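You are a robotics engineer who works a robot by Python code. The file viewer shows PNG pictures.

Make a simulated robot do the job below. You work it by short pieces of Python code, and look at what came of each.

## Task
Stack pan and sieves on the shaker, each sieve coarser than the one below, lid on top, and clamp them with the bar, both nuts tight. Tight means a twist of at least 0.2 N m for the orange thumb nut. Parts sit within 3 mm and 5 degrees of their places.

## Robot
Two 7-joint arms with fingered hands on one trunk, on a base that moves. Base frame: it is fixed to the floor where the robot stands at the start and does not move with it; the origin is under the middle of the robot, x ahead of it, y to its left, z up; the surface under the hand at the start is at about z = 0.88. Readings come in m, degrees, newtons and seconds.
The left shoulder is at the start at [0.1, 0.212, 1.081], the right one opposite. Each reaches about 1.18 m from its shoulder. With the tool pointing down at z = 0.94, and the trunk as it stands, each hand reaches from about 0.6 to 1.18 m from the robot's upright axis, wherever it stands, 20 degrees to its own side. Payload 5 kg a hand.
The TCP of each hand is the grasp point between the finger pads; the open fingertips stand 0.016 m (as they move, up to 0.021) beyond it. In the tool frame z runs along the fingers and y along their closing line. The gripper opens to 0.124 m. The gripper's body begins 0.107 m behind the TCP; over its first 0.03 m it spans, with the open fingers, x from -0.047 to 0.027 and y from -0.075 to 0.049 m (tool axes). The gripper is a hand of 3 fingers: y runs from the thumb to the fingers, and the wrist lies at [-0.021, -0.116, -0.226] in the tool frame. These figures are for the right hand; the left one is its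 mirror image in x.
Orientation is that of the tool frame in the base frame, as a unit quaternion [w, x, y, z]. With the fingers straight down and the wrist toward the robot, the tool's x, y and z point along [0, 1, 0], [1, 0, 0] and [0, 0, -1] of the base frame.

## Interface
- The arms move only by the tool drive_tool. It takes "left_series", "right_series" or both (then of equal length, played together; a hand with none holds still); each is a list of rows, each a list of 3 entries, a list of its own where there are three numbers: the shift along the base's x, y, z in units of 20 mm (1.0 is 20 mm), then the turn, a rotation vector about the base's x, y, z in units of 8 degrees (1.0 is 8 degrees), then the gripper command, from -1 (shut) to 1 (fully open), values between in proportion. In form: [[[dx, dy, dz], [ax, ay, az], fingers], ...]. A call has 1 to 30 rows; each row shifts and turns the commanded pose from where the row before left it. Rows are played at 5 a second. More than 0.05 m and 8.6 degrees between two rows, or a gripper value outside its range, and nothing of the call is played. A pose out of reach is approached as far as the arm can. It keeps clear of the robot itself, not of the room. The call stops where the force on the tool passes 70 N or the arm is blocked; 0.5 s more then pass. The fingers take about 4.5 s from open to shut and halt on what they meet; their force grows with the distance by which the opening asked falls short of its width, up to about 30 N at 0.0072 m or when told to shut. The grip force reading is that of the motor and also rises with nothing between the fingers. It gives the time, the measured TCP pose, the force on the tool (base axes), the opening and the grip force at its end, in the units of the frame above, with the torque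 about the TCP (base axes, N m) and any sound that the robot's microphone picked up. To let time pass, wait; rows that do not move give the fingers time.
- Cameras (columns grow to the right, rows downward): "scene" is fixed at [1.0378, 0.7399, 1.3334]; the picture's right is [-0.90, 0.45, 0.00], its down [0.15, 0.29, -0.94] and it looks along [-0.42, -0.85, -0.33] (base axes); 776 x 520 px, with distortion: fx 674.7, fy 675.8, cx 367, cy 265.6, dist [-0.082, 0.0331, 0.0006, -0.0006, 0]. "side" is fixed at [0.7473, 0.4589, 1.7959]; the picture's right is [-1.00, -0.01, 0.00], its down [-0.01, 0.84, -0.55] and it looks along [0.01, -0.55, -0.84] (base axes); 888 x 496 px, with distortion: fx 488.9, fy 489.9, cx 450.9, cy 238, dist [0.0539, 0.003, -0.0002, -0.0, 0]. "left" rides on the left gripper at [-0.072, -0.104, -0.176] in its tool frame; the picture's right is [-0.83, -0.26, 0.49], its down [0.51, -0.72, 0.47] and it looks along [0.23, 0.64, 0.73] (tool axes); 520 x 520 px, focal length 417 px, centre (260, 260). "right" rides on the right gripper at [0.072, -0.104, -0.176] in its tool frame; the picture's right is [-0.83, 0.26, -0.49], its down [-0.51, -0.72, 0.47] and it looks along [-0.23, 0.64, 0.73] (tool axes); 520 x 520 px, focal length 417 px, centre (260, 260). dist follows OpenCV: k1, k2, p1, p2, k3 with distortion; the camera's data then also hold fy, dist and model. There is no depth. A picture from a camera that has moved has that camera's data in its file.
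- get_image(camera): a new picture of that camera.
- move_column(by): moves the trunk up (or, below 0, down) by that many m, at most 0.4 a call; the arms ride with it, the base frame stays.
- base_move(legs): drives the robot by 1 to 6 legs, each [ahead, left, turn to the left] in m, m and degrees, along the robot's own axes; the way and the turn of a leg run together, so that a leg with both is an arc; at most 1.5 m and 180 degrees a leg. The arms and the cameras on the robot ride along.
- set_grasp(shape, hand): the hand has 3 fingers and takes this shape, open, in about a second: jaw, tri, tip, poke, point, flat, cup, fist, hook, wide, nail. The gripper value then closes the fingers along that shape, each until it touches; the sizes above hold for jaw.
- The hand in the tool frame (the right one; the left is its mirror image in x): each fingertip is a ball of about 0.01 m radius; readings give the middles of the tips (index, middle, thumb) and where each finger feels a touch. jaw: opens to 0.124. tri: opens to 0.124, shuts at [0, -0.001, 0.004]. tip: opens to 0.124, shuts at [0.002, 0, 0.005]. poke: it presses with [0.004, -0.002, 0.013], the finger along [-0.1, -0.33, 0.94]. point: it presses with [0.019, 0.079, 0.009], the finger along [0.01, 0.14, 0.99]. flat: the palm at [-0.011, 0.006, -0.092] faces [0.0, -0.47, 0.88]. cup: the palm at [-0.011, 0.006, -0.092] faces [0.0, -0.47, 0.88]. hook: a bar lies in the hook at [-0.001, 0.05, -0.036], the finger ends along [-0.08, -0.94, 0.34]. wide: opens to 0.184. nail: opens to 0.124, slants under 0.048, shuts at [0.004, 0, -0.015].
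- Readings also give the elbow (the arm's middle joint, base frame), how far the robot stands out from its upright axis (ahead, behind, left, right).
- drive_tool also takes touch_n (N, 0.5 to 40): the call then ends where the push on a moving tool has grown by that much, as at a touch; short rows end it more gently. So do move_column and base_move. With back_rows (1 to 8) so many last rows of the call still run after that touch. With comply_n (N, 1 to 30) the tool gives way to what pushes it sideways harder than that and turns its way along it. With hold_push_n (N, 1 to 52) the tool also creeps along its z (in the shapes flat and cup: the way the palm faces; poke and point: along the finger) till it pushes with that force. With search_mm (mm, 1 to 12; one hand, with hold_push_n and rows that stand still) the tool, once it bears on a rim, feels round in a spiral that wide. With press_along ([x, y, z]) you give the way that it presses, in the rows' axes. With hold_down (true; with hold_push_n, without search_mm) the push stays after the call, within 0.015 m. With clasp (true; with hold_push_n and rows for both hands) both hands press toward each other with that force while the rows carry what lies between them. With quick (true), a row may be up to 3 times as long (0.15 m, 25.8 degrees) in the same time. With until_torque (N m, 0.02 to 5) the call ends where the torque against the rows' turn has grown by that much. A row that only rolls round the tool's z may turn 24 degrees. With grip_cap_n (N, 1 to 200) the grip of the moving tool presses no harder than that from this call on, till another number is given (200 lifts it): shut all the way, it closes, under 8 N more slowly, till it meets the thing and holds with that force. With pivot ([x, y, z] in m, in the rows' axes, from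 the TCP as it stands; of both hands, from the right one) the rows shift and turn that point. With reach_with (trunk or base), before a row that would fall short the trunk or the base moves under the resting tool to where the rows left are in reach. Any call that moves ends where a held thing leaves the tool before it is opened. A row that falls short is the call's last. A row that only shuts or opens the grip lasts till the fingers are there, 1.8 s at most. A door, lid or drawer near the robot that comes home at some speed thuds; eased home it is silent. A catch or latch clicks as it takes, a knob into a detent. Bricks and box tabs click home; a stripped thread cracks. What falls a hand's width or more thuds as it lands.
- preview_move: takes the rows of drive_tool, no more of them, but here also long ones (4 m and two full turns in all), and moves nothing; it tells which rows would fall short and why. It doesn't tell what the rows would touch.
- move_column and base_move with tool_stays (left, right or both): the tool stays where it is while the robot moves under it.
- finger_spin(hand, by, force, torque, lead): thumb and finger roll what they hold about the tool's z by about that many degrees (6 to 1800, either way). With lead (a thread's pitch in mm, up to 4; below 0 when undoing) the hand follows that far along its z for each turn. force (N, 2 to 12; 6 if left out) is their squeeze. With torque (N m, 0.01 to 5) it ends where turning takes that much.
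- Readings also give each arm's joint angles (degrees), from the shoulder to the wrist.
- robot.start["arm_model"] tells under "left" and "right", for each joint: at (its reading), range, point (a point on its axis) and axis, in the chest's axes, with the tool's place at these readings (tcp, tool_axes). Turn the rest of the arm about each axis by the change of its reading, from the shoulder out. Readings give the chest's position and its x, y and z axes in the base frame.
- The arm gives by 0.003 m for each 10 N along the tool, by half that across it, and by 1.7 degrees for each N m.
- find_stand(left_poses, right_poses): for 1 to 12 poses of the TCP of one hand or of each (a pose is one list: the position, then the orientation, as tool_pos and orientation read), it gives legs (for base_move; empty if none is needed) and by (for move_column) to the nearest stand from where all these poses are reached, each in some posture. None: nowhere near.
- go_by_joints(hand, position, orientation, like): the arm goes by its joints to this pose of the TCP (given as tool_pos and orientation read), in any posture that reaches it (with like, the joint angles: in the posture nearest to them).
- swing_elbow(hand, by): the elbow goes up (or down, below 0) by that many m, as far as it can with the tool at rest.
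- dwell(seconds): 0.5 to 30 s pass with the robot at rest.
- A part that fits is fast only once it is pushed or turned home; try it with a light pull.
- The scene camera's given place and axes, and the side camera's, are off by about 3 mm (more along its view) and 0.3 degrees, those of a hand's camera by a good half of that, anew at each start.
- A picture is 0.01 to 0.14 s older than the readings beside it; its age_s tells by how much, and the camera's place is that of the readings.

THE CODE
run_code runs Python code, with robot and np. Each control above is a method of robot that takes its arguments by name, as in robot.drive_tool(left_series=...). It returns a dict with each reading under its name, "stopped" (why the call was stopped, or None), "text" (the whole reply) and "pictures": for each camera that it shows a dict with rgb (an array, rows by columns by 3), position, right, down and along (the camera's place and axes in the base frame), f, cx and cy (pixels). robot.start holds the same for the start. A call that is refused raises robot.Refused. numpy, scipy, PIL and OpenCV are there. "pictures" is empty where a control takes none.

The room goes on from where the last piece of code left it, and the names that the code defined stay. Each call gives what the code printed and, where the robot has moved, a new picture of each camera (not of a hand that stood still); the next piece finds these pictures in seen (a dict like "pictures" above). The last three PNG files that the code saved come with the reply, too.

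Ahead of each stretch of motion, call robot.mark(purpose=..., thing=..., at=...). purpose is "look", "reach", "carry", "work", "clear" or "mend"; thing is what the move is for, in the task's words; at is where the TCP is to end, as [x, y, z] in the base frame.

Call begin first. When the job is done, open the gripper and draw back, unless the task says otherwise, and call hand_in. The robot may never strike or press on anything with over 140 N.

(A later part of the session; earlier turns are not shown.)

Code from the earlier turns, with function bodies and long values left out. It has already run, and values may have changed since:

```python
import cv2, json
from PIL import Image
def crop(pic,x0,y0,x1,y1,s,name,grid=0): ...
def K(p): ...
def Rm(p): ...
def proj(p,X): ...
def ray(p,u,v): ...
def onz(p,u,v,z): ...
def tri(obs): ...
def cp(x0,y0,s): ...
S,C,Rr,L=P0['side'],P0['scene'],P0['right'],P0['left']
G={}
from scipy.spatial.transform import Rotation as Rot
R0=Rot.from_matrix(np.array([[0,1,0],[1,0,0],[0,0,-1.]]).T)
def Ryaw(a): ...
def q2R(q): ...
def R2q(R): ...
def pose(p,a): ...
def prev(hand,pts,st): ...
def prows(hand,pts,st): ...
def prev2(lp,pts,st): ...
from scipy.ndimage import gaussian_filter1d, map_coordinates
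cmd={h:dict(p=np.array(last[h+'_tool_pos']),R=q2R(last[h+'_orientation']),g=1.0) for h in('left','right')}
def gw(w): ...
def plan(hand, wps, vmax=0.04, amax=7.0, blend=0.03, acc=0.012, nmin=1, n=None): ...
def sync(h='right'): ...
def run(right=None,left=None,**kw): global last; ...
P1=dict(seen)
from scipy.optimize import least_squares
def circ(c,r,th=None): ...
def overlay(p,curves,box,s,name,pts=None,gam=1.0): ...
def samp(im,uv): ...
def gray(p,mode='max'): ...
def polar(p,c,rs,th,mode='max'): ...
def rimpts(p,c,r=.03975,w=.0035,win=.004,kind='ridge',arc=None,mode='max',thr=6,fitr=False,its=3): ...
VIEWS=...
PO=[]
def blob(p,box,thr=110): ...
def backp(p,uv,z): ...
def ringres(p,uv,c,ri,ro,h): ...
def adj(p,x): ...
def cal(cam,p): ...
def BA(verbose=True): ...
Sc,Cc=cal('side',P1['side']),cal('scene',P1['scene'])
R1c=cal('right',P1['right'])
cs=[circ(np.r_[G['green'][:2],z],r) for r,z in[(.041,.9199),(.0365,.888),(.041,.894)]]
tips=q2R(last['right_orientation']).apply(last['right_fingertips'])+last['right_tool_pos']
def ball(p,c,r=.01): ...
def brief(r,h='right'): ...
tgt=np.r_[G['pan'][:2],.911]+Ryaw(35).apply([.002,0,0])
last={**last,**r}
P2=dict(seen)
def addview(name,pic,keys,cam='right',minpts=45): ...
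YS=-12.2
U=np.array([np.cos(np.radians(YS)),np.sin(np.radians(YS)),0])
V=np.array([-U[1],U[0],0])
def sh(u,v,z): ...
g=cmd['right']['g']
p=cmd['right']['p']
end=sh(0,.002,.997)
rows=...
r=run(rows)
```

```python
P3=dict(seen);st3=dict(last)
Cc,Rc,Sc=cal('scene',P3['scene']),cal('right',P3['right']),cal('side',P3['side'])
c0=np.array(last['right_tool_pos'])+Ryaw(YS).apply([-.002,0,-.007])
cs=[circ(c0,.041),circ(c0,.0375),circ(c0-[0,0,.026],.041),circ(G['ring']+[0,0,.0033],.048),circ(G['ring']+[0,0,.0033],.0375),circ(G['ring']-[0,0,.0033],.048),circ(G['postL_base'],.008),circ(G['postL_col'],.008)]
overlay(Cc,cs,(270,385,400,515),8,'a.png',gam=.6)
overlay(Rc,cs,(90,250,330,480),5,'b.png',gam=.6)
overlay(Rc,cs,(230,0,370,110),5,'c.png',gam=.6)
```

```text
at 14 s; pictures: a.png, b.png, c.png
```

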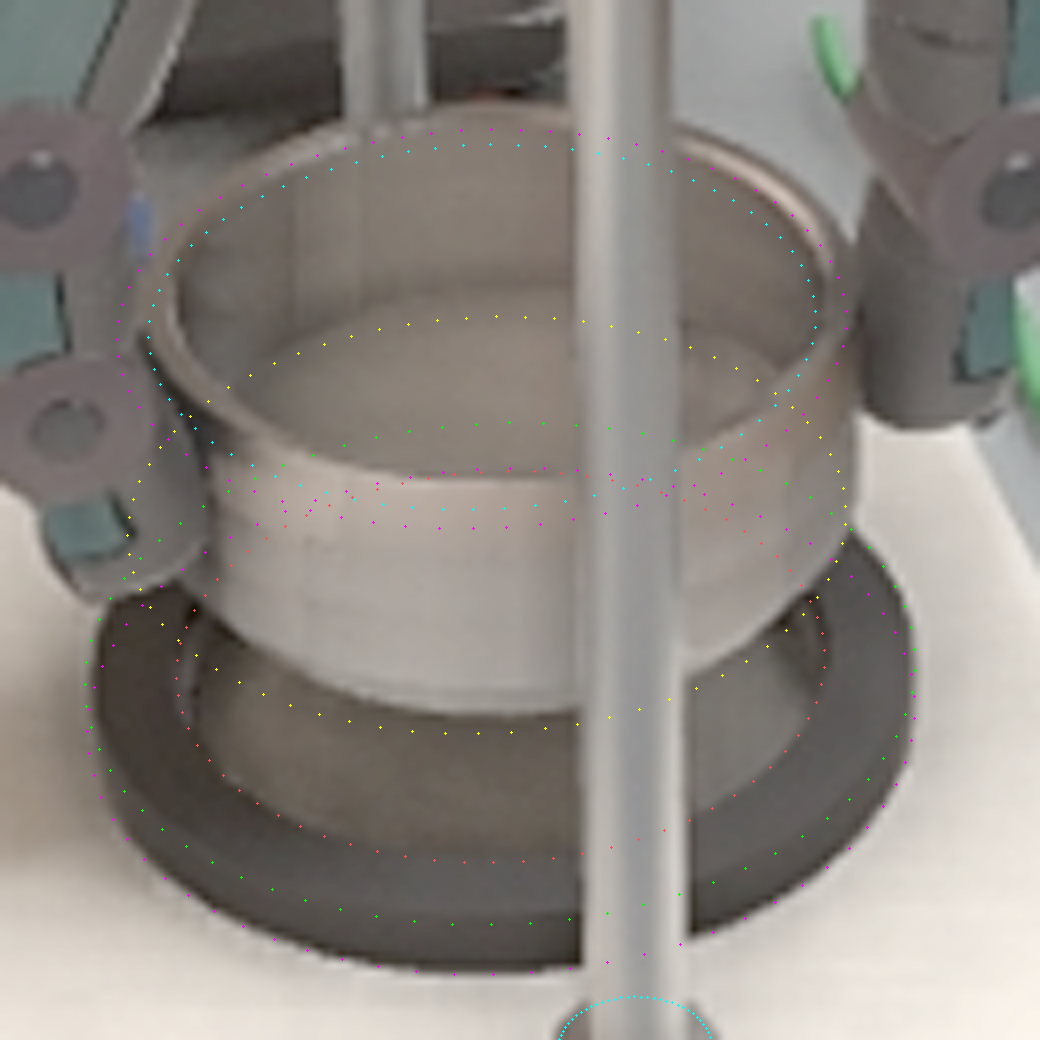

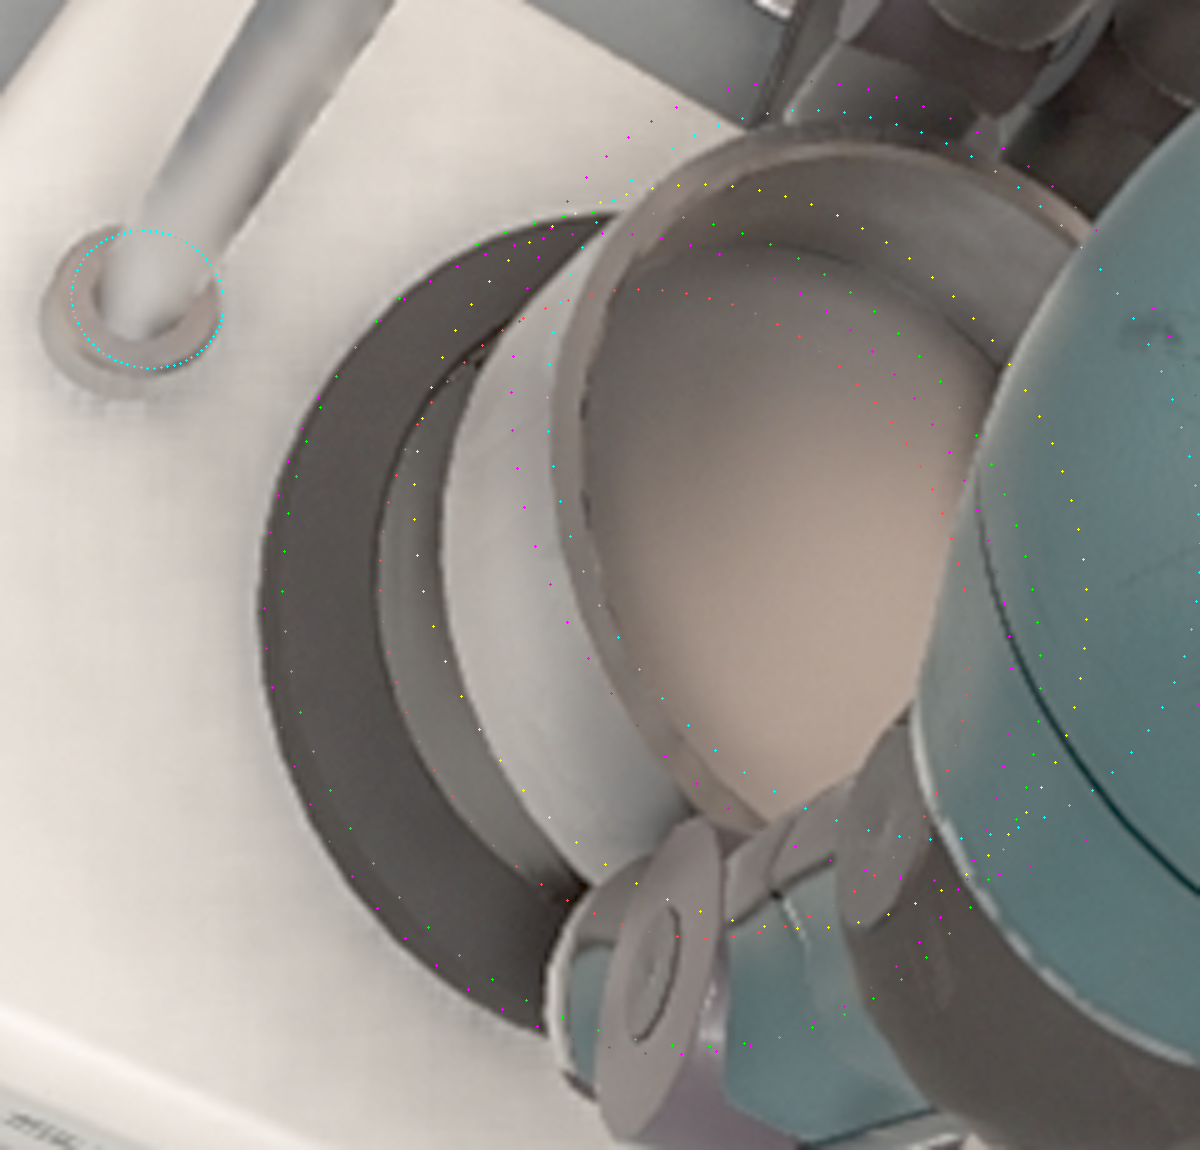

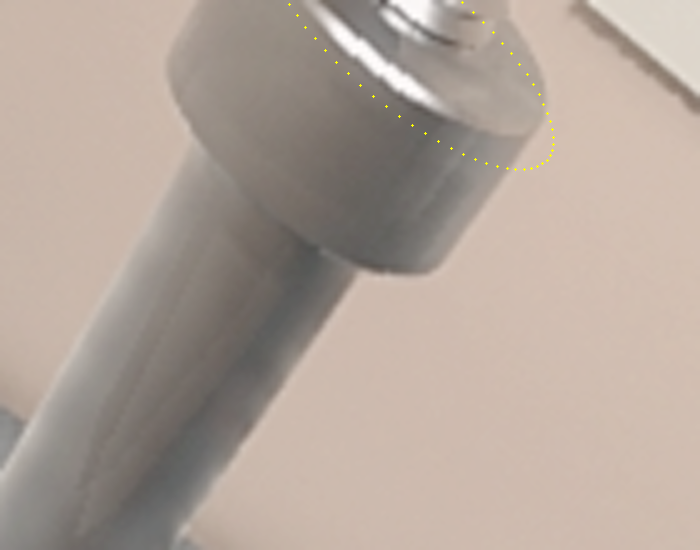

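```python
def tcirc(q,r,dz,th=None):
    th=np.linspace(0,2*np.pi,361) if th is None else th
    return Rot.from_rotvec([q[3],q[4],0]).apply(np.c_[r*np.cos(th),r*np.sin(th),np.full(len(th),dz)])+q[:3]
def cdist(uvc,pts):
    pts=np.atleast_2d(pts);d=np.linalg.norm(pts[:,None]-uvc[None,:-1],axis=2);j=d.argmin(1)
    t=uvc[j+1]-uvc[j];t/=np.linalg.norm(t,axis=1)[:,None];e=pts-uvc[j]
    return e[:,0]*t[:,1]-e[:,1]*t[:,0]
a=cp(270,385,8);b=cp(90,250,5)
ob=[(Rc,'o',[b(*x) for x in[(551,420),(560,540),(600,670),(690,805),(580,280),(640,195),(750,130),(850,120),(1000,162),(1095,222)]]),
(Rc,'i',[b(*x) for x in[(586,420),(598,560),(640,680),(760,820),(612,290),(670,205),(850,143),(1000,190),(1078,245)]]),
(Rc,'b',[b(*x) for x in[(441,520),(455,640),(510,780),(585,880),(460,410),(520,315)]]),
(Cc,'o',[a(*x) for x in[(140,310),(500,100),(680,120),(780,165),(858,290),(300,135)]]),
(Cc,'i',[a(*x) for x in[(178,300),(460,478),(250,425),(760,410),(822,290)]]),
(Cc,'b',[a(*x) for x in[(480,714),(350,698),(230,630),(750,648),(840,545)]])]
def f(q):
    m={'o':(q[5],0),'i':(q[6],0),'b':(q[5],-q[7])}
    return np.concatenate([cdist(proj(p,tcirc(q,*m[k])),pts) for p,k,pts in ob])
s=least_squares(f,np.r_[c0,0,0,.041,.0375,.026],x_scale=.001,loss='soft_l1',f_scale=.5);q=s.x
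print(q,np.degrees(q[3:5]),np.round(s.fun,1))
print('off ring',q[:3]-G['ring'],'in hand',q2R(last['right_orientation']).inv().apply(q[:3]-last['right_tool_pos']))
print(cmd['right']['p'])
```

```text
[ 0.8319  0.2513  1.0047 -0.0054 -0.0085  0.0411  0.0379  0.0276] [-0.3077 -0.487 ] [ 1.   1.  -0.  -0.9 -0.2 -0.2 -0.1  0.3  0.  -1.1  1.4  0.9 -0.5 -0.7
 -0.1 -1.  -0.4  0.5  0.4 -0.   0.9  0.6 -0.4 -0.9 -0.4  0.5 -0.1 -0.4
 -0.3  0.4 -0.1  1.7 -0.2 -0.4 -0.6  1.4 -0.5 -0.5  1.4 -0.1  0.9]
off ring [-0.0025 -0.0037  0.0503] in hand [-0.0067 -0.0029 -0.0078]
[0.8349 0.257  0.997 ]
at 14 s; pictures: none, as the robot has not moved
```

```python
th=np.linspace(0,2*np.pi,91)
cs=[tcirc(q,q[5],0,th),tcirc(q,q[6],0,th),tcirc(q,q[5],-q[7],th)]
overlay(Cc,cs,(270,385,400,515),8,'a.png',gam=.6)
overlay(Rc,cs,(130,250,330,480),5,'b.png',gam=.6)
overlay(Sc,cs,(350,380,440,460),10,'c.png',gam=.6)
```

```text
at 14 s; pictures: a.png, b.png, c.png
```

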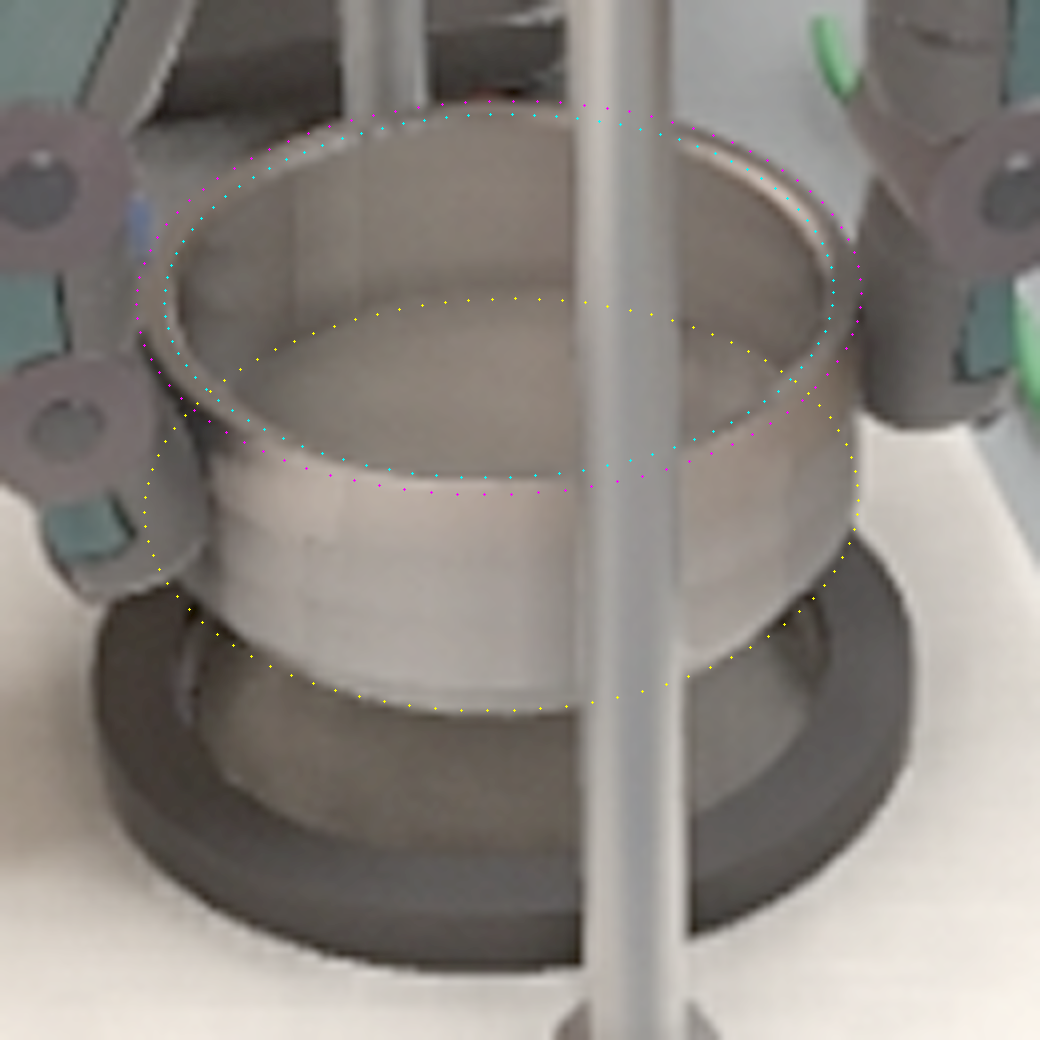

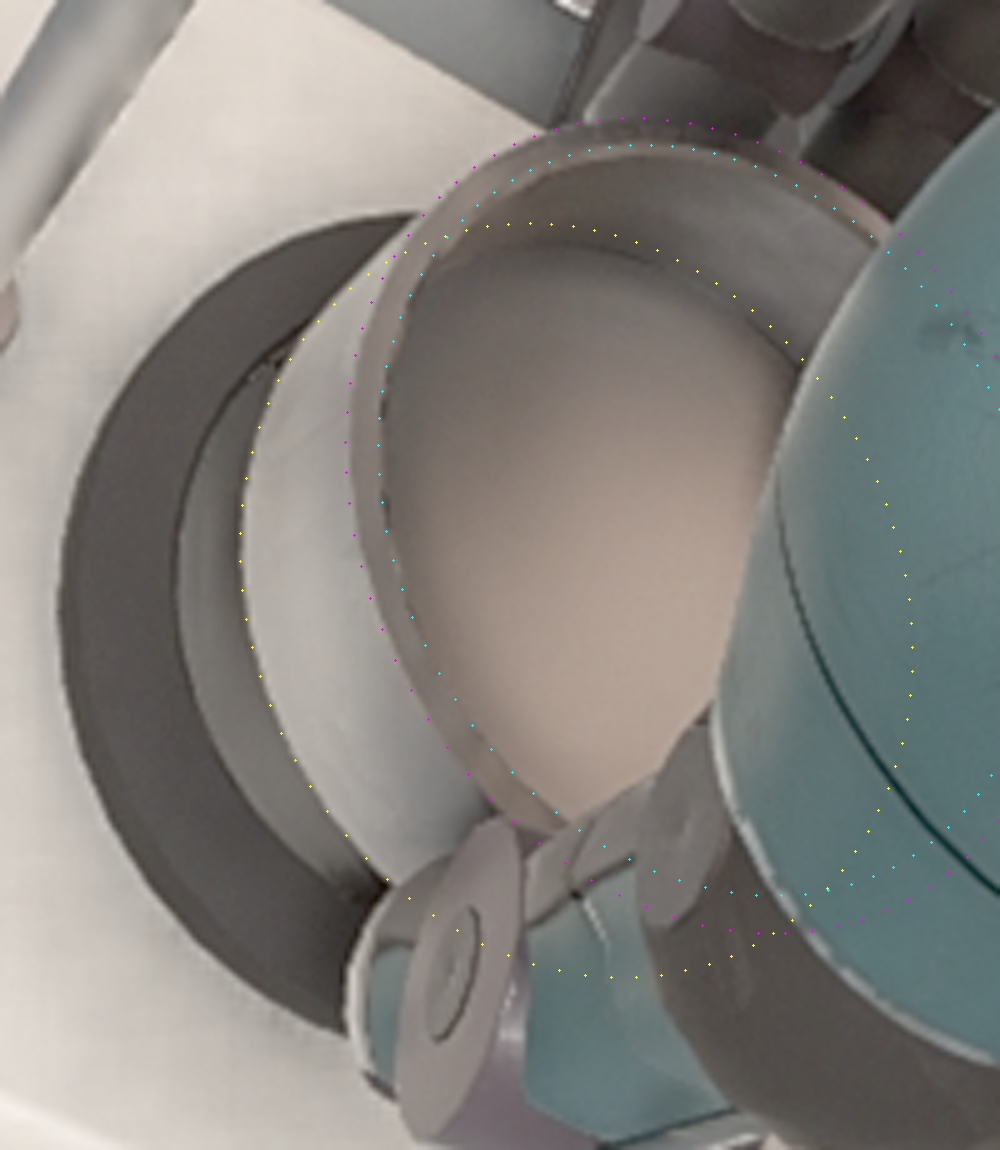

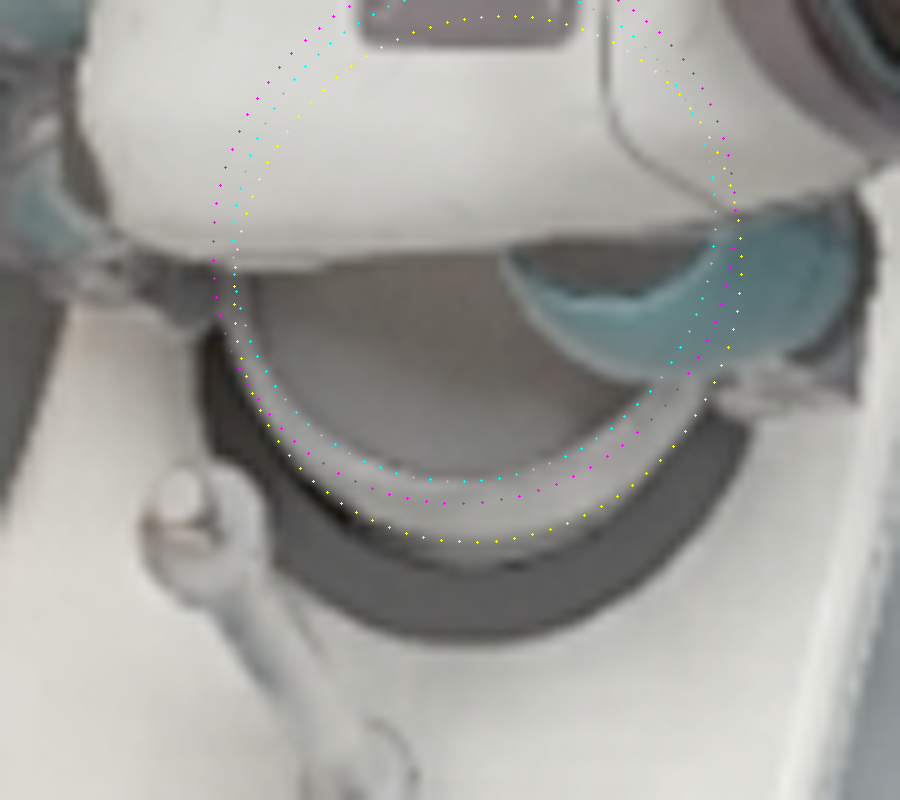

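```python
g=cmd['right']['g'];p=cmd['right']['p']+[.0025,.0037,0]
def still(n=1,g=None): return [[[0,0,0],[0,0,0],cmd['right']['g'] if g is None else g]]*n
rows=plan('right',[(p-[0,0,.007],YS,g),(p-[0,0,.024],YS,g)],vmax=.004,acc=.002,blend=.002)
robot.mark(purpose='carry',thing='pan',at=(p-[0,0,.02]).tolist())
r=run(rows,touch_n=4)
```

```text
t 16.0 stop: stopped in row 9 (right hand): the force on the tool changed by as much as was asked; the commanded pose now lies on the row's line, as far along as the tool got | pos [0.8375, 0.2598, 0.9751] ypr [-11.93  -0.25  -0.06] F [0.0, -1.4, 0.6] T [-0.02, 0.0, 0.0] w 0.0718 gf 15.0 elb [0.5637, -0.1487, 1.1722]
    right_touch : [[0.0072, 0.0371, 0.0048], [-0.014, 0.0391, 0.0051], [-0.0013, -0.04, 0.0027]]
    stopped in row 9 (right hand) : the force on the tool changed by as much as was asked; the commanded pose now lies on the row's line, as far along as the tool got
at 16 s; pictures: scene, right, side
```

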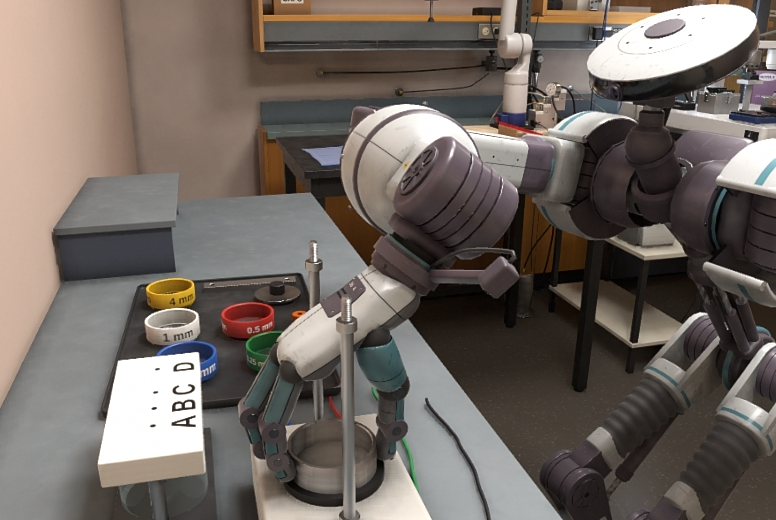

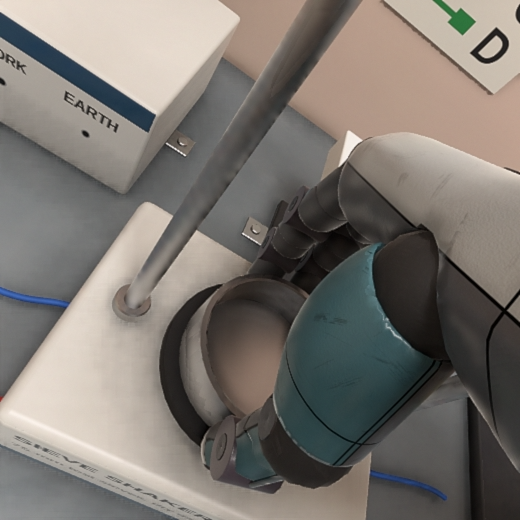

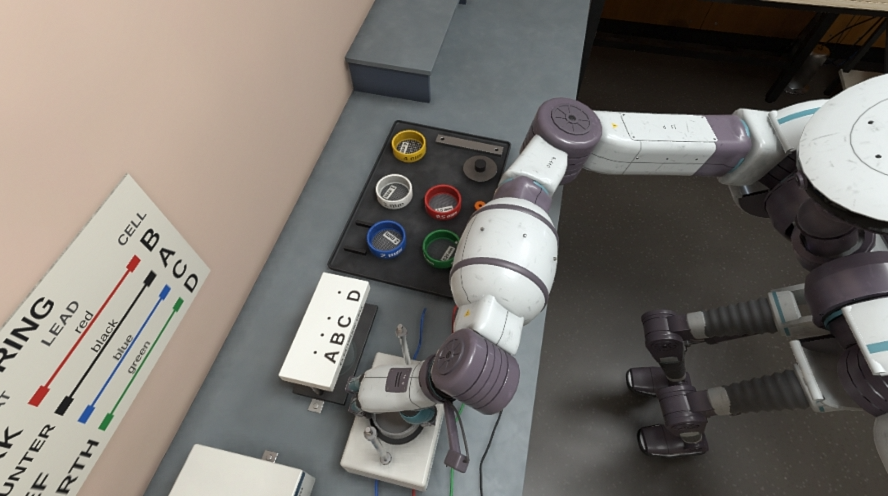

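```python
P4=dict(seen);st4=dict(last)
RO,RI,HW=.041,.0368,.0265
def edges(p,q,r,dz,win,part='all',thr=4):
    im=cv2.GaussianBlur(p['rgb'].astype(np.float32),(0,0),.6);im=255*(im/255)**.7
    a0=np.arctan2(p['position'][1]-q[1],p['position'][0]-q[0])
    th={'all':np.linspace(0,2*np.pi,120,endpoint=False),'near':a0+np.radians(np.linspace(-80,80,54)),'far':a0+np.pi+np.radians(np.linspace(-90,90,60))}[part]
    uv=proj(p,tcirc(q,r,dz,th));t=proj(p,tcirc(q,r,dz,th+.01))-uv;t/=np.linalg.norm(t,axis=1)[:,None];n=np.c_[t[:,1],-t[:,0]]
    ss=np.arange(-win-1,win+1.01,.1);pts=(uv[:,None]+ss[None,:,None]*n[:,None]).reshape(-1,2)
    gm=np.sqrt(sum(gaussian_filter1d(samp(im[...,c],pts).reshape(len(th),-1),4,axis=1,order=1)**2 for c in range(3)))*10
    gm=np.nan_to_num(gm);out=[]
    for i in range(len(th)):
        x=gm[i];pk=np.where((x[1:-1]>x[:-2])&(x[1:-1]>=x[2:])&(x[1:-1]>thr)&(abs(ss[1:-1])<=win))[0]+1
        if len(pk): j=pk[np.argmax(x[pk]*np.exp(-.5*(ss[pk]/win)**2))];out.append(uv[i]+ss[j]*n[i])
    return np.array(out).reshape(-1,2)
def fitcyl(pics,q0,model=None,wins=(3,2,1.5,1.2),tilt=.02):
    model=model or [(RO,-.0004,'far'),(RI,-.0008,'near'),(RI,-.001,'far'),(RO,-HW,'near')]
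    q=np.r_[q0,0,0][:5].astype(float)
    for w in wins:
        ob=[(p,r,dz,edges(p,q,r,dz,w*(1.5 if 'dist' not in p else 1),part)) for p in pics for r,dz,part in model];ob=[o for o in ob if len(o[3])]
        f=lambda q:np.r_[np.concatenate([cdist(proj(p,tcirc(q,r,dz)),e) for p,r,dz,e in ob]),q[3:5]/tilt]
        s=least_squares(f,q,x_scale=[.001]*3+[.02]*2,loss='cauchy',f_scale=.5);q=s.x
    print('fit',q[:3],'tilt',np.round(np.degrees(q[3:]),2),'inl',(abs(s.fun)<.6).sum(),'/',len(s.fun),'off ring mm',np.round((q[:3]-G['ring'])*1e3,1),'in hand',np.round(q2R(last['right_orientation']).inv().apply(q[:3]-last['right_tool_pos'])*1e3,1))
    return q
def show(pics,q,extra=[],base=True,name='a.png',half=.06):
    th=np.linspace(0,2*np.pi,61);cs=([tcirc(q,RO,0,th),tcirc(q,RI,-.001,th),tcirc(q,RO,-HW,th)] if base else [])+extra;ims=[]
    for p in pics:
        u,v=proj(p,q[:3]-[0,0,.02*half/.06])[0];h=int(half*p['f']/((q[:3]-p['position'])@p['along']));s=max(2,int(round(380/h)))
        ims.append(overlay(p,cs,(int(u)-h,int(v)-h,int(u)+h,int(v)+h),s,None,gam=.65))
    H=max(i.shape[0] for i in ims);Image.fromarray(np.hstack([np.pad(i,((0,H-i.shape[0]),(0,4),(0,0))) for i in ims])).save(name)
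def views(): return [cal('scene',seen['scene']),cal('right',seen['right'])]
pics=views();q=fitcyl(pics,np.array(last['right_tool_pos'])+Ryaw(YS).apply([-.0067,-.0029,-.0078]));show(pics,q)
```

```text
fit [0.8343 0.2561 0.9849] tilt [-1.56 -0.57] inl 198 / 282 off ring mm [-0.2  1.  30.5] in hand [-4.3 -2.3 -9.8]
at 16 s; pictures: a.png
```

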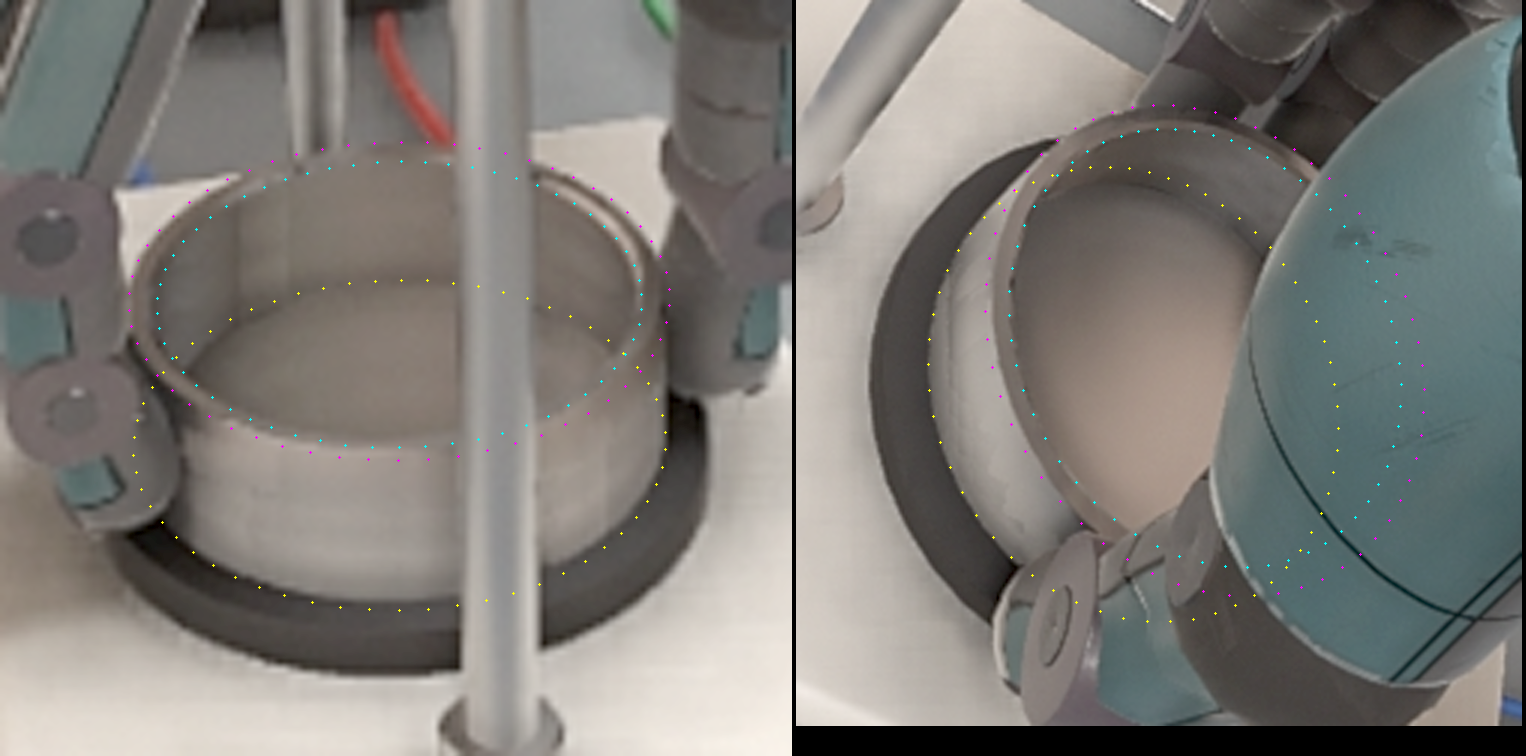

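```python
GO=gw(.106);GC=gw(.06)
def release(thing,lift=.042,go=GO):
    p=cmd['right']['p'].copy();robot.mark(purpose='clear',thing=thing,at=(p+[0,0,lift]).tolist())
    rows=still(1,go);cmd['right']['g']=go
    return run(rows+plan('right',[(p+[0,0,lift],cmd['right']['R'],go)],vmax=.03))
def fetch(key,thing,yaw,z=.912,off=(.004,.001,0),go=GO,close=True):
    p=cmd['right']['p'].copy();tgt=np.r_[G[key][:2],z]+Ryaw(yaw).apply(off)
    robot.mark(purpose='reach',thing=thing,at=tgt.tolist())
    rows=plan('right',[(sh(-.125,.004,p[2]+.005),YS,go),(sh(-.125,-.14,min(p[2],.5*(p[2]+1.03))),YS,go),(tgt+[0,0,.08],yaw,go),(tgt,yaw,go)],vmax=.045,blend=[.06,.08,.04],acc=.01)
    print(len(rows));r=run(rows)
    if r['stopped'] or not close: return r
    if np.linalg.norm(r['right_ft_force'])>3: print('force!');return r
    return run(still(2,GC),grip_cap_n=15)
r=release('pan')
if not r['stopped']: r=fetch('green','0.25 mm sieve',30)
```

```text
t 18.6 stop: None | pos [0.839, 0.261, 1.0177] ypr [-11.93  -0.32   0.03] F [0.1, -0.7, -1.1] T [0.0, 0.03, 0.03] w 0.1056 gf 0.1 elb [0.5619, -0.146, 1.1897]
18
t 22.6 stop: None | pos [0.7699, -0.0905, 0.9114] ypr [29.74 -0.21 -0.14] F [0.0, 0.1, 1.0] T [0.0, 0.0, 0.02] w 0.1055 gf 0.1 elb [0.4488, -0.5391, 1.0971]
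t 24.0 stop: None | pos [0.7701, -0.0908, 0.9111] ypr [29.74 -0.21 -0.14] F [0.2, 0.4, 0.5] T [0.02, -0.01, -0.01] w 0.0743 gf 14.9 elb [0.4488, -0.5391, 1.0971]
    left_mean force : [-0.24, -0.19, 0.15]
    right_mean force : [0.15, -0.31, -0.09]
    right_touch : [[0.007, 0.0402, 0.0048], [-0.0154, 0.0413, 0.0053], [-0.0001, -0.0391, 0.0042]]
at 24 s; pictures: scene, right, side
```

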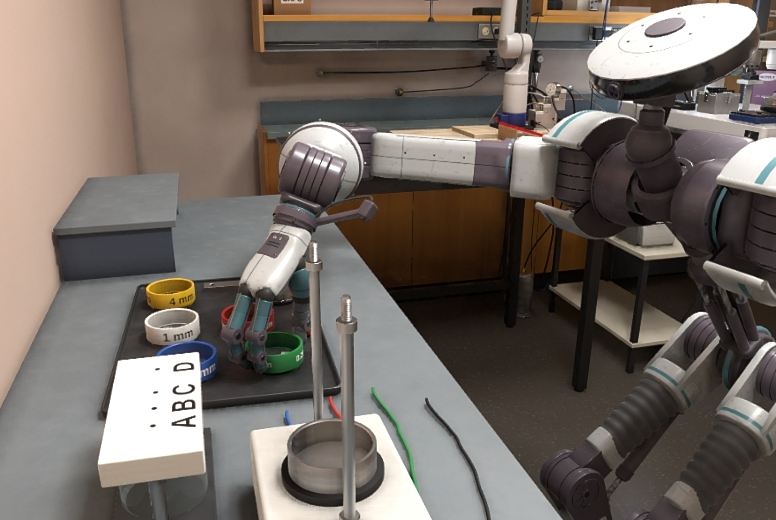

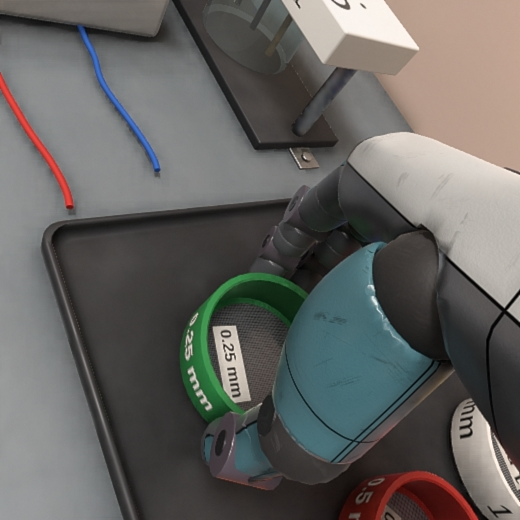

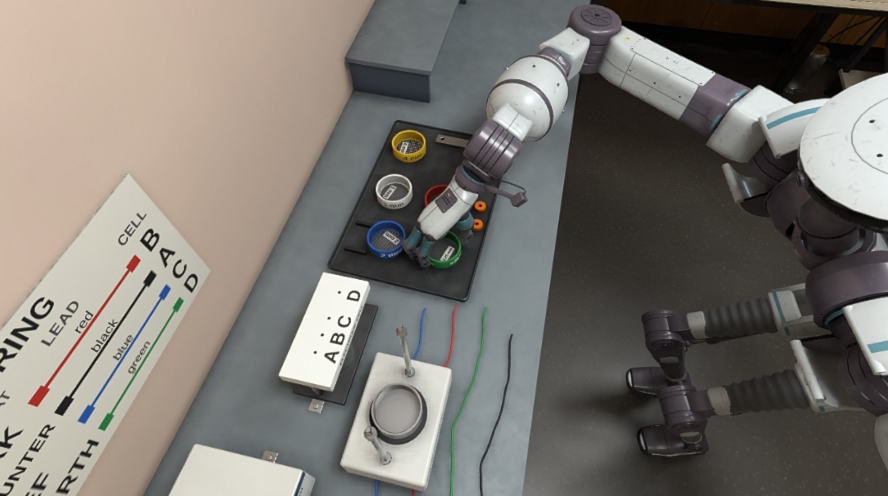

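```python
P5=dict(seen);st5=dict(last)
def views3(): return [cal('scene',seen['scene']),cal('right',seen['right']),cal('side',seen['side'])]
v3=views3()
qtop=fitcyl([v3[0],v3[2]],np.r_[G['ring'][:2],.9849])
qh=fitcyl(v3,G['green'],tilt=.005)
print(cmd['right']['p'],last['right_tool_pos'])
def blendsync(w=.5): cmd['right']['p']=cmd['right']['p']*(1-w)+w*np.array(last['right_tool_pos'])
def carry(thing,inh,zrim,hover=.018):
    # inh: rim centre in the tool frame; zrim: rim height once seated
    blendsync();p=cmd['right']['p'].copy();g=cmd['right']['g']
    end=sh(0,0,zrim)-Ryaw(YS).apply(inh);zt=end[2]+hover+.012
    robot.mark(purpose='carry',thing=thing,at=end.tolist())
    rows=plan('right',[(p+[0,0,.075],cmd['right']['R'],g),(sh(-.11,-.15,zt-.2*(zt-1.03)),YS,g),(sh(-.105,.004,zt),YS,g),(end+[0,0,hover],YS,g)],vmax=.045,blend=[.04,.1,.06],acc=.01)
    print(len(rows));return run(rows)
inh=q2R(last['right_orientation']).inv().apply(qh[:3]-last['right_tool_pos'])
r=carry('0.25 mm sieve',inh,qtop[2]+.026)
pics=views();q=fitcyl(pics,np.array(last['right_tool_pos'])+Ryaw(YS).apply(inh));q2=fitcyl(pics,qtop[:3],tilt=.002)
show(pics,q,[circ(q2,RO),circ(q2-[0,0,HW,0,0],RO)])
```

```text
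fit [0.8339 0.2541 0.9843] tilt [ 0.1  -0.35] inl 331 / 402 off ring mm [-0.6 -1.  29.9] in hand [267.6 226.8 -73. ]
fit [ 0.772  -0.0969  0.9203] tilt [-0.12 -0.61] inl 406 / 504 off ring mm [ -62.5 -351.9  -34.1] in hand [-6.2 -1.3 -9.2]
[ 0.7696 -0.0919  0.912 ] [0.7701, -0.0908, 0.9111]
17
t 27.7 stop: None | pos [0.8388, 0.2616, 1.0178] ypr [-12.34   0.07  -0.09] F [-0.3, 0.7, -0.7] T [0.0, 0.01, 0.03] w 0.0736 gf 14.2 elb [0.5588, -0.1441, 1.1974]
    right_touch : [[0.0064, 0.0403, 0.0054], [-0.0151, 0.0414, 0.0055], [0.0005, -0.0387, 0.0038]]
fit [0.8437 0.2725 1.0389] tilt [4.36 0.76] inl 55 / 94 off ring mm [ 9.2 17.5 84.5] in hand [ 11.7   2.4 -21.1]
fit [0.8334 0.2523 0.9831] tilt [-0.  0.] inl 174 / 201 off ring mm [-1.1 -2.7 28.7] in hand [-10.2  -3.3  34.7]
at 28 s; pictures: scene, right, side, a.png
```

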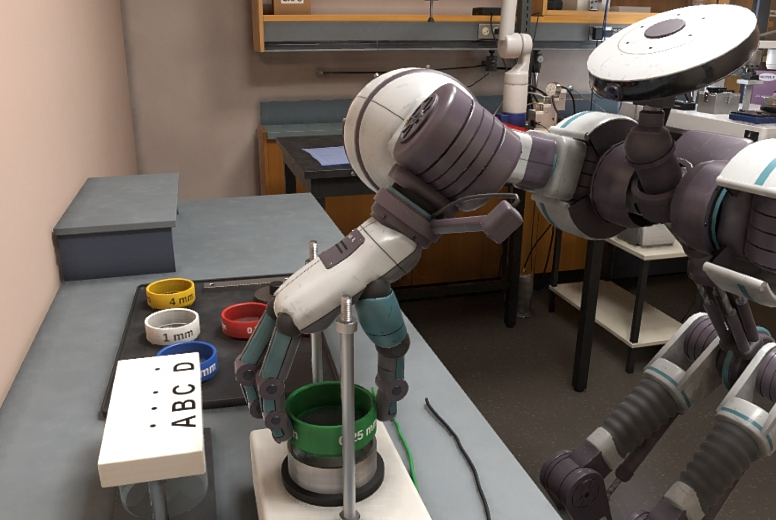

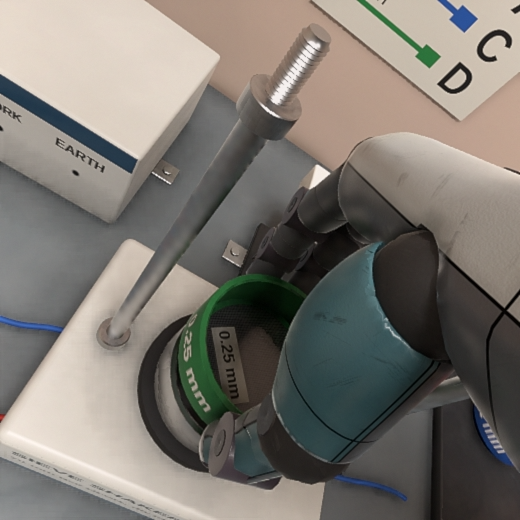

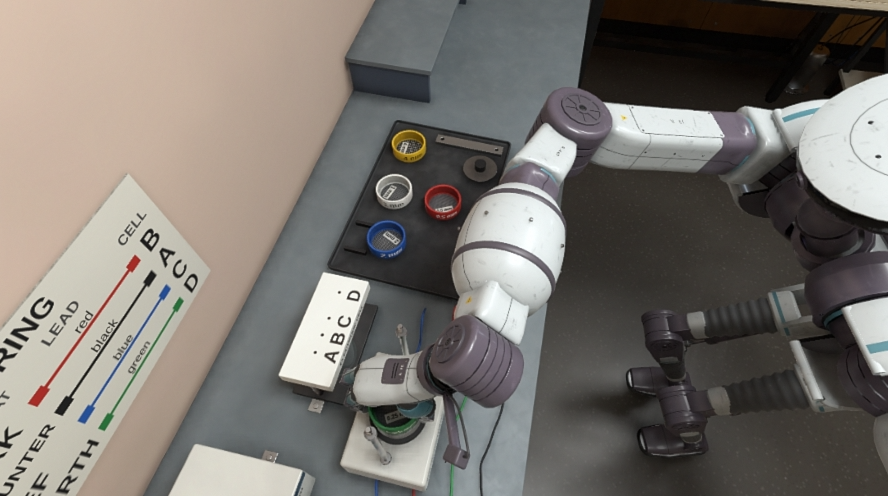

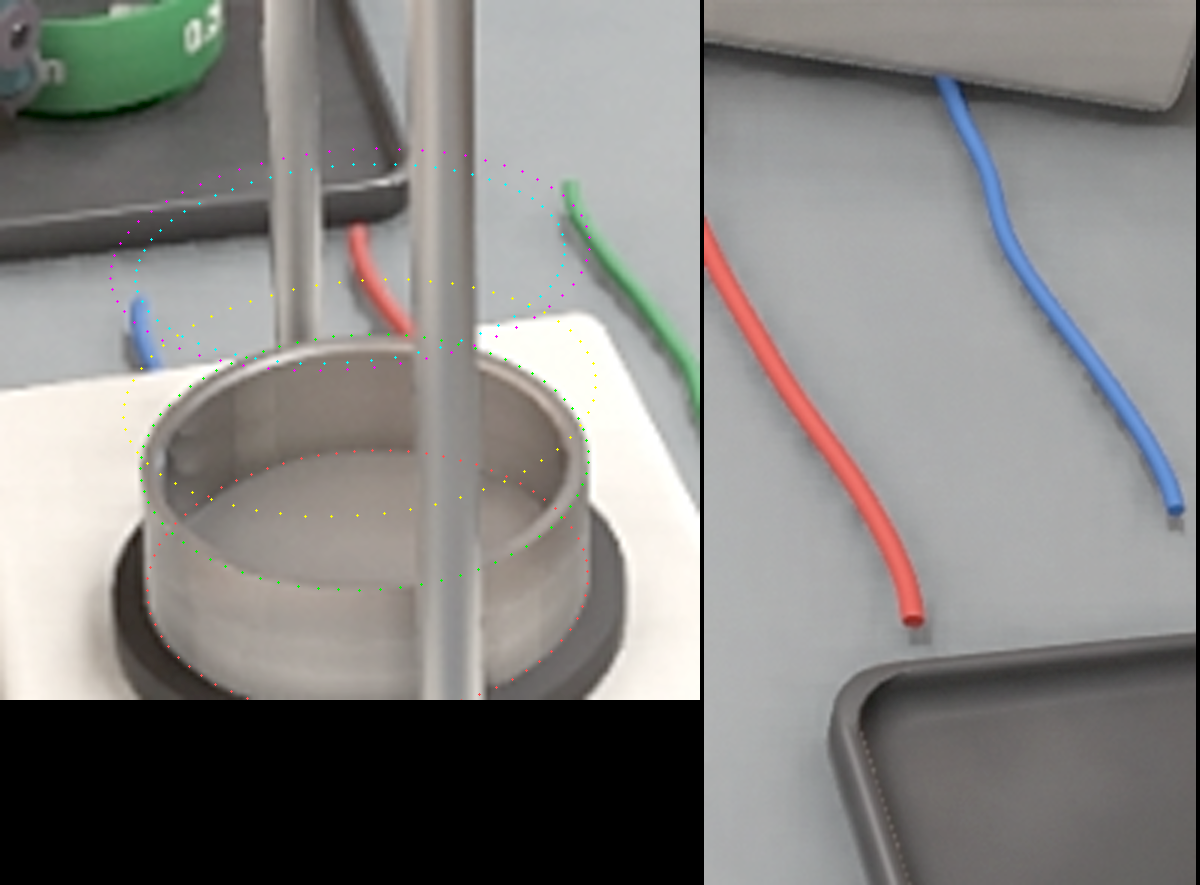

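```python
def snap(cams=('scene','right','side')): return {c:robot.get_image(camera=c)['pictures'][c] for c in cams}
def views3(P=None):
    global PL
    PL=P or snap();return [cal(c,PL[c]) for c in('scene','right','side')]
v3=views3();P6=PL;st6=dict(last)
q=fitcyl(v3,np.array(last['right_tool_pos'])+Ryaw(YS).apply(inh))
show(v3[:2],q,[circ(qtop,RO),circ(qtop-[0,0,HW,0,0],RO),circ(G['ring']-[0,0,.0033],.048)])
overlay(v3[1],[circ(G['postL_col'],.008),circ(G['postL_top'],.003)],(225,10,355,150),7,'b.png')
```

```text
fit [0.8346 0.2561 1.0262] tilt [-0.32 -0.54] inl 332 / 455 off ring mm [ 0.2  1.1 71.8] in hand [-6.2 -2.9 -8.4]
at 28 s; pictures: a.png, b.png
```

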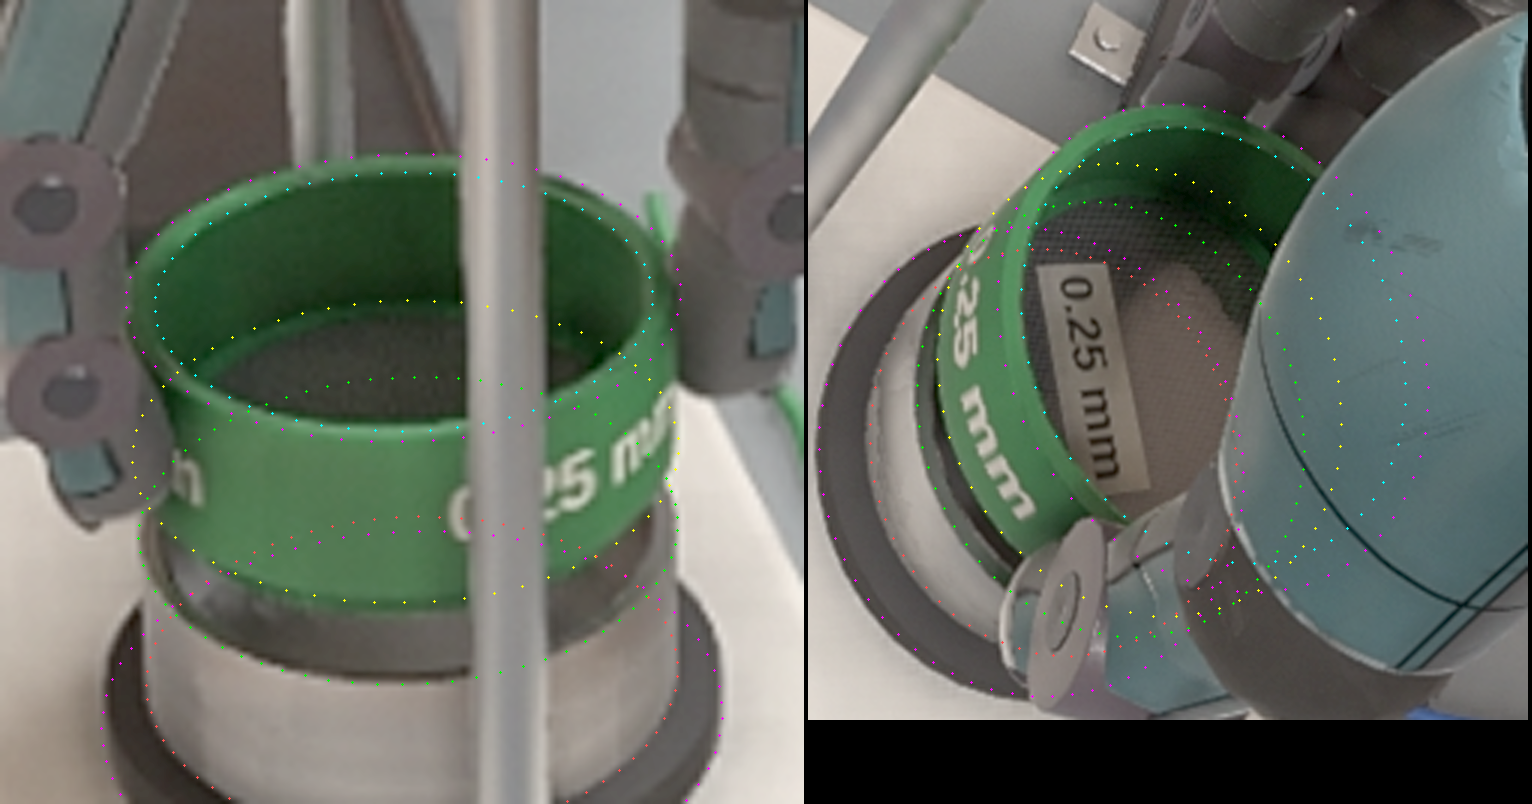

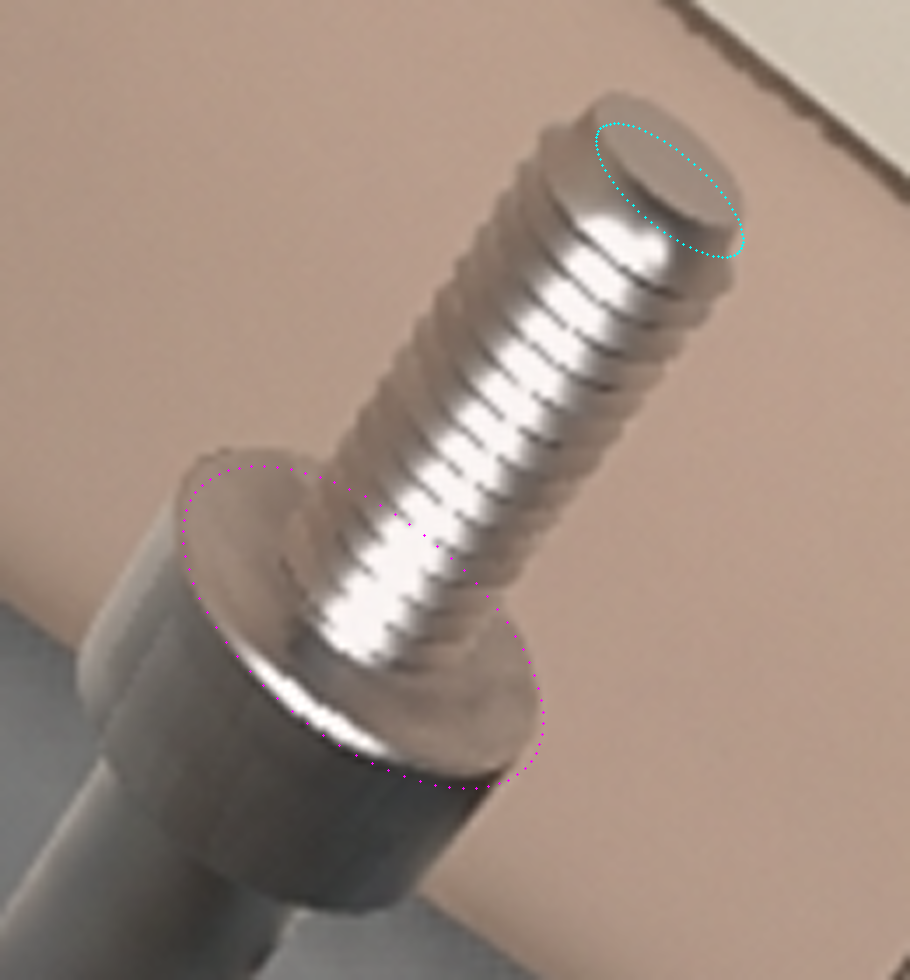

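```python
def seat(thing,q,target,zrim,over=.004,tn=4):
    g=cmd['right']['g'];d=np.r_[np.array(target[:2])-q[:2],0];p=cmd['right']['p']+d;dz=q[2]-zrim
    robot.mark(purpose='carry',thing=thing,at=(p-[0,0,dz]).tolist())
    rows=plan('right',[(p-[0,0,.005],cmd['right']['R'],g),(p-[0,0,dz+over],cmd['right']['R'],g)],vmax=.004,acc=.002,blend=.002)
    R=cmd['right']['R'];z0=last['right_tool_pos'][2];r=run(rows,touch_n=tn)
    if r['stopped']: cmd['right']['p'][:2]=p[:2];cmd['right']['R']=R
    print('went down',z0-r['right_tool_pos'][2],'expected',dz);return r
axis=np.array([.8341,.2546])
r=seat('0.25 mm sieve',q,axis,qtop[2]+.026)
v3=views3();q=fitcyl(v3,np.array(last['right_tool_pos'])+Ryaw(YS).apply(inh));show(v3[:2],q)
```

```text
t 29.7 stop: stopped in row 8 (right hand): the force on the tool changed by as much as was asked; the commanded pose now lies on the row's line, as far along as the tool got | pos [0.8362, 0.2592, 1.0012] ypr [-12.34  -0.09  -0.07] F [0.2, 1.0, 0.2] T [-0.01, 0.03, -0.02] w 0.0735 gf 15.3 elb [0.5623, -0.148, 1.1913]
    right_touch : [[0.0061, 0.0385, 0.0048], [-0.015, 0.0403, 0.005], [0.0002, -0.0401, 0.004]]
    stopped in row 8 (right hand) : the force on the tool changed by as much as was asked; the commanded pose now lies on the row's line, as far along as the tool got
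went down 0.016599999999999948 expected 0.01593979037343951
fit [0.8339 0.254  1.0109] tilt [-0.01  0.28] inl 306 / 435 off ring mm [-0.6 -1.1 56.5] in hand [-5.6 -1.2 -9.7]
at 30 s; pictures: scene, right, side, a.png
```

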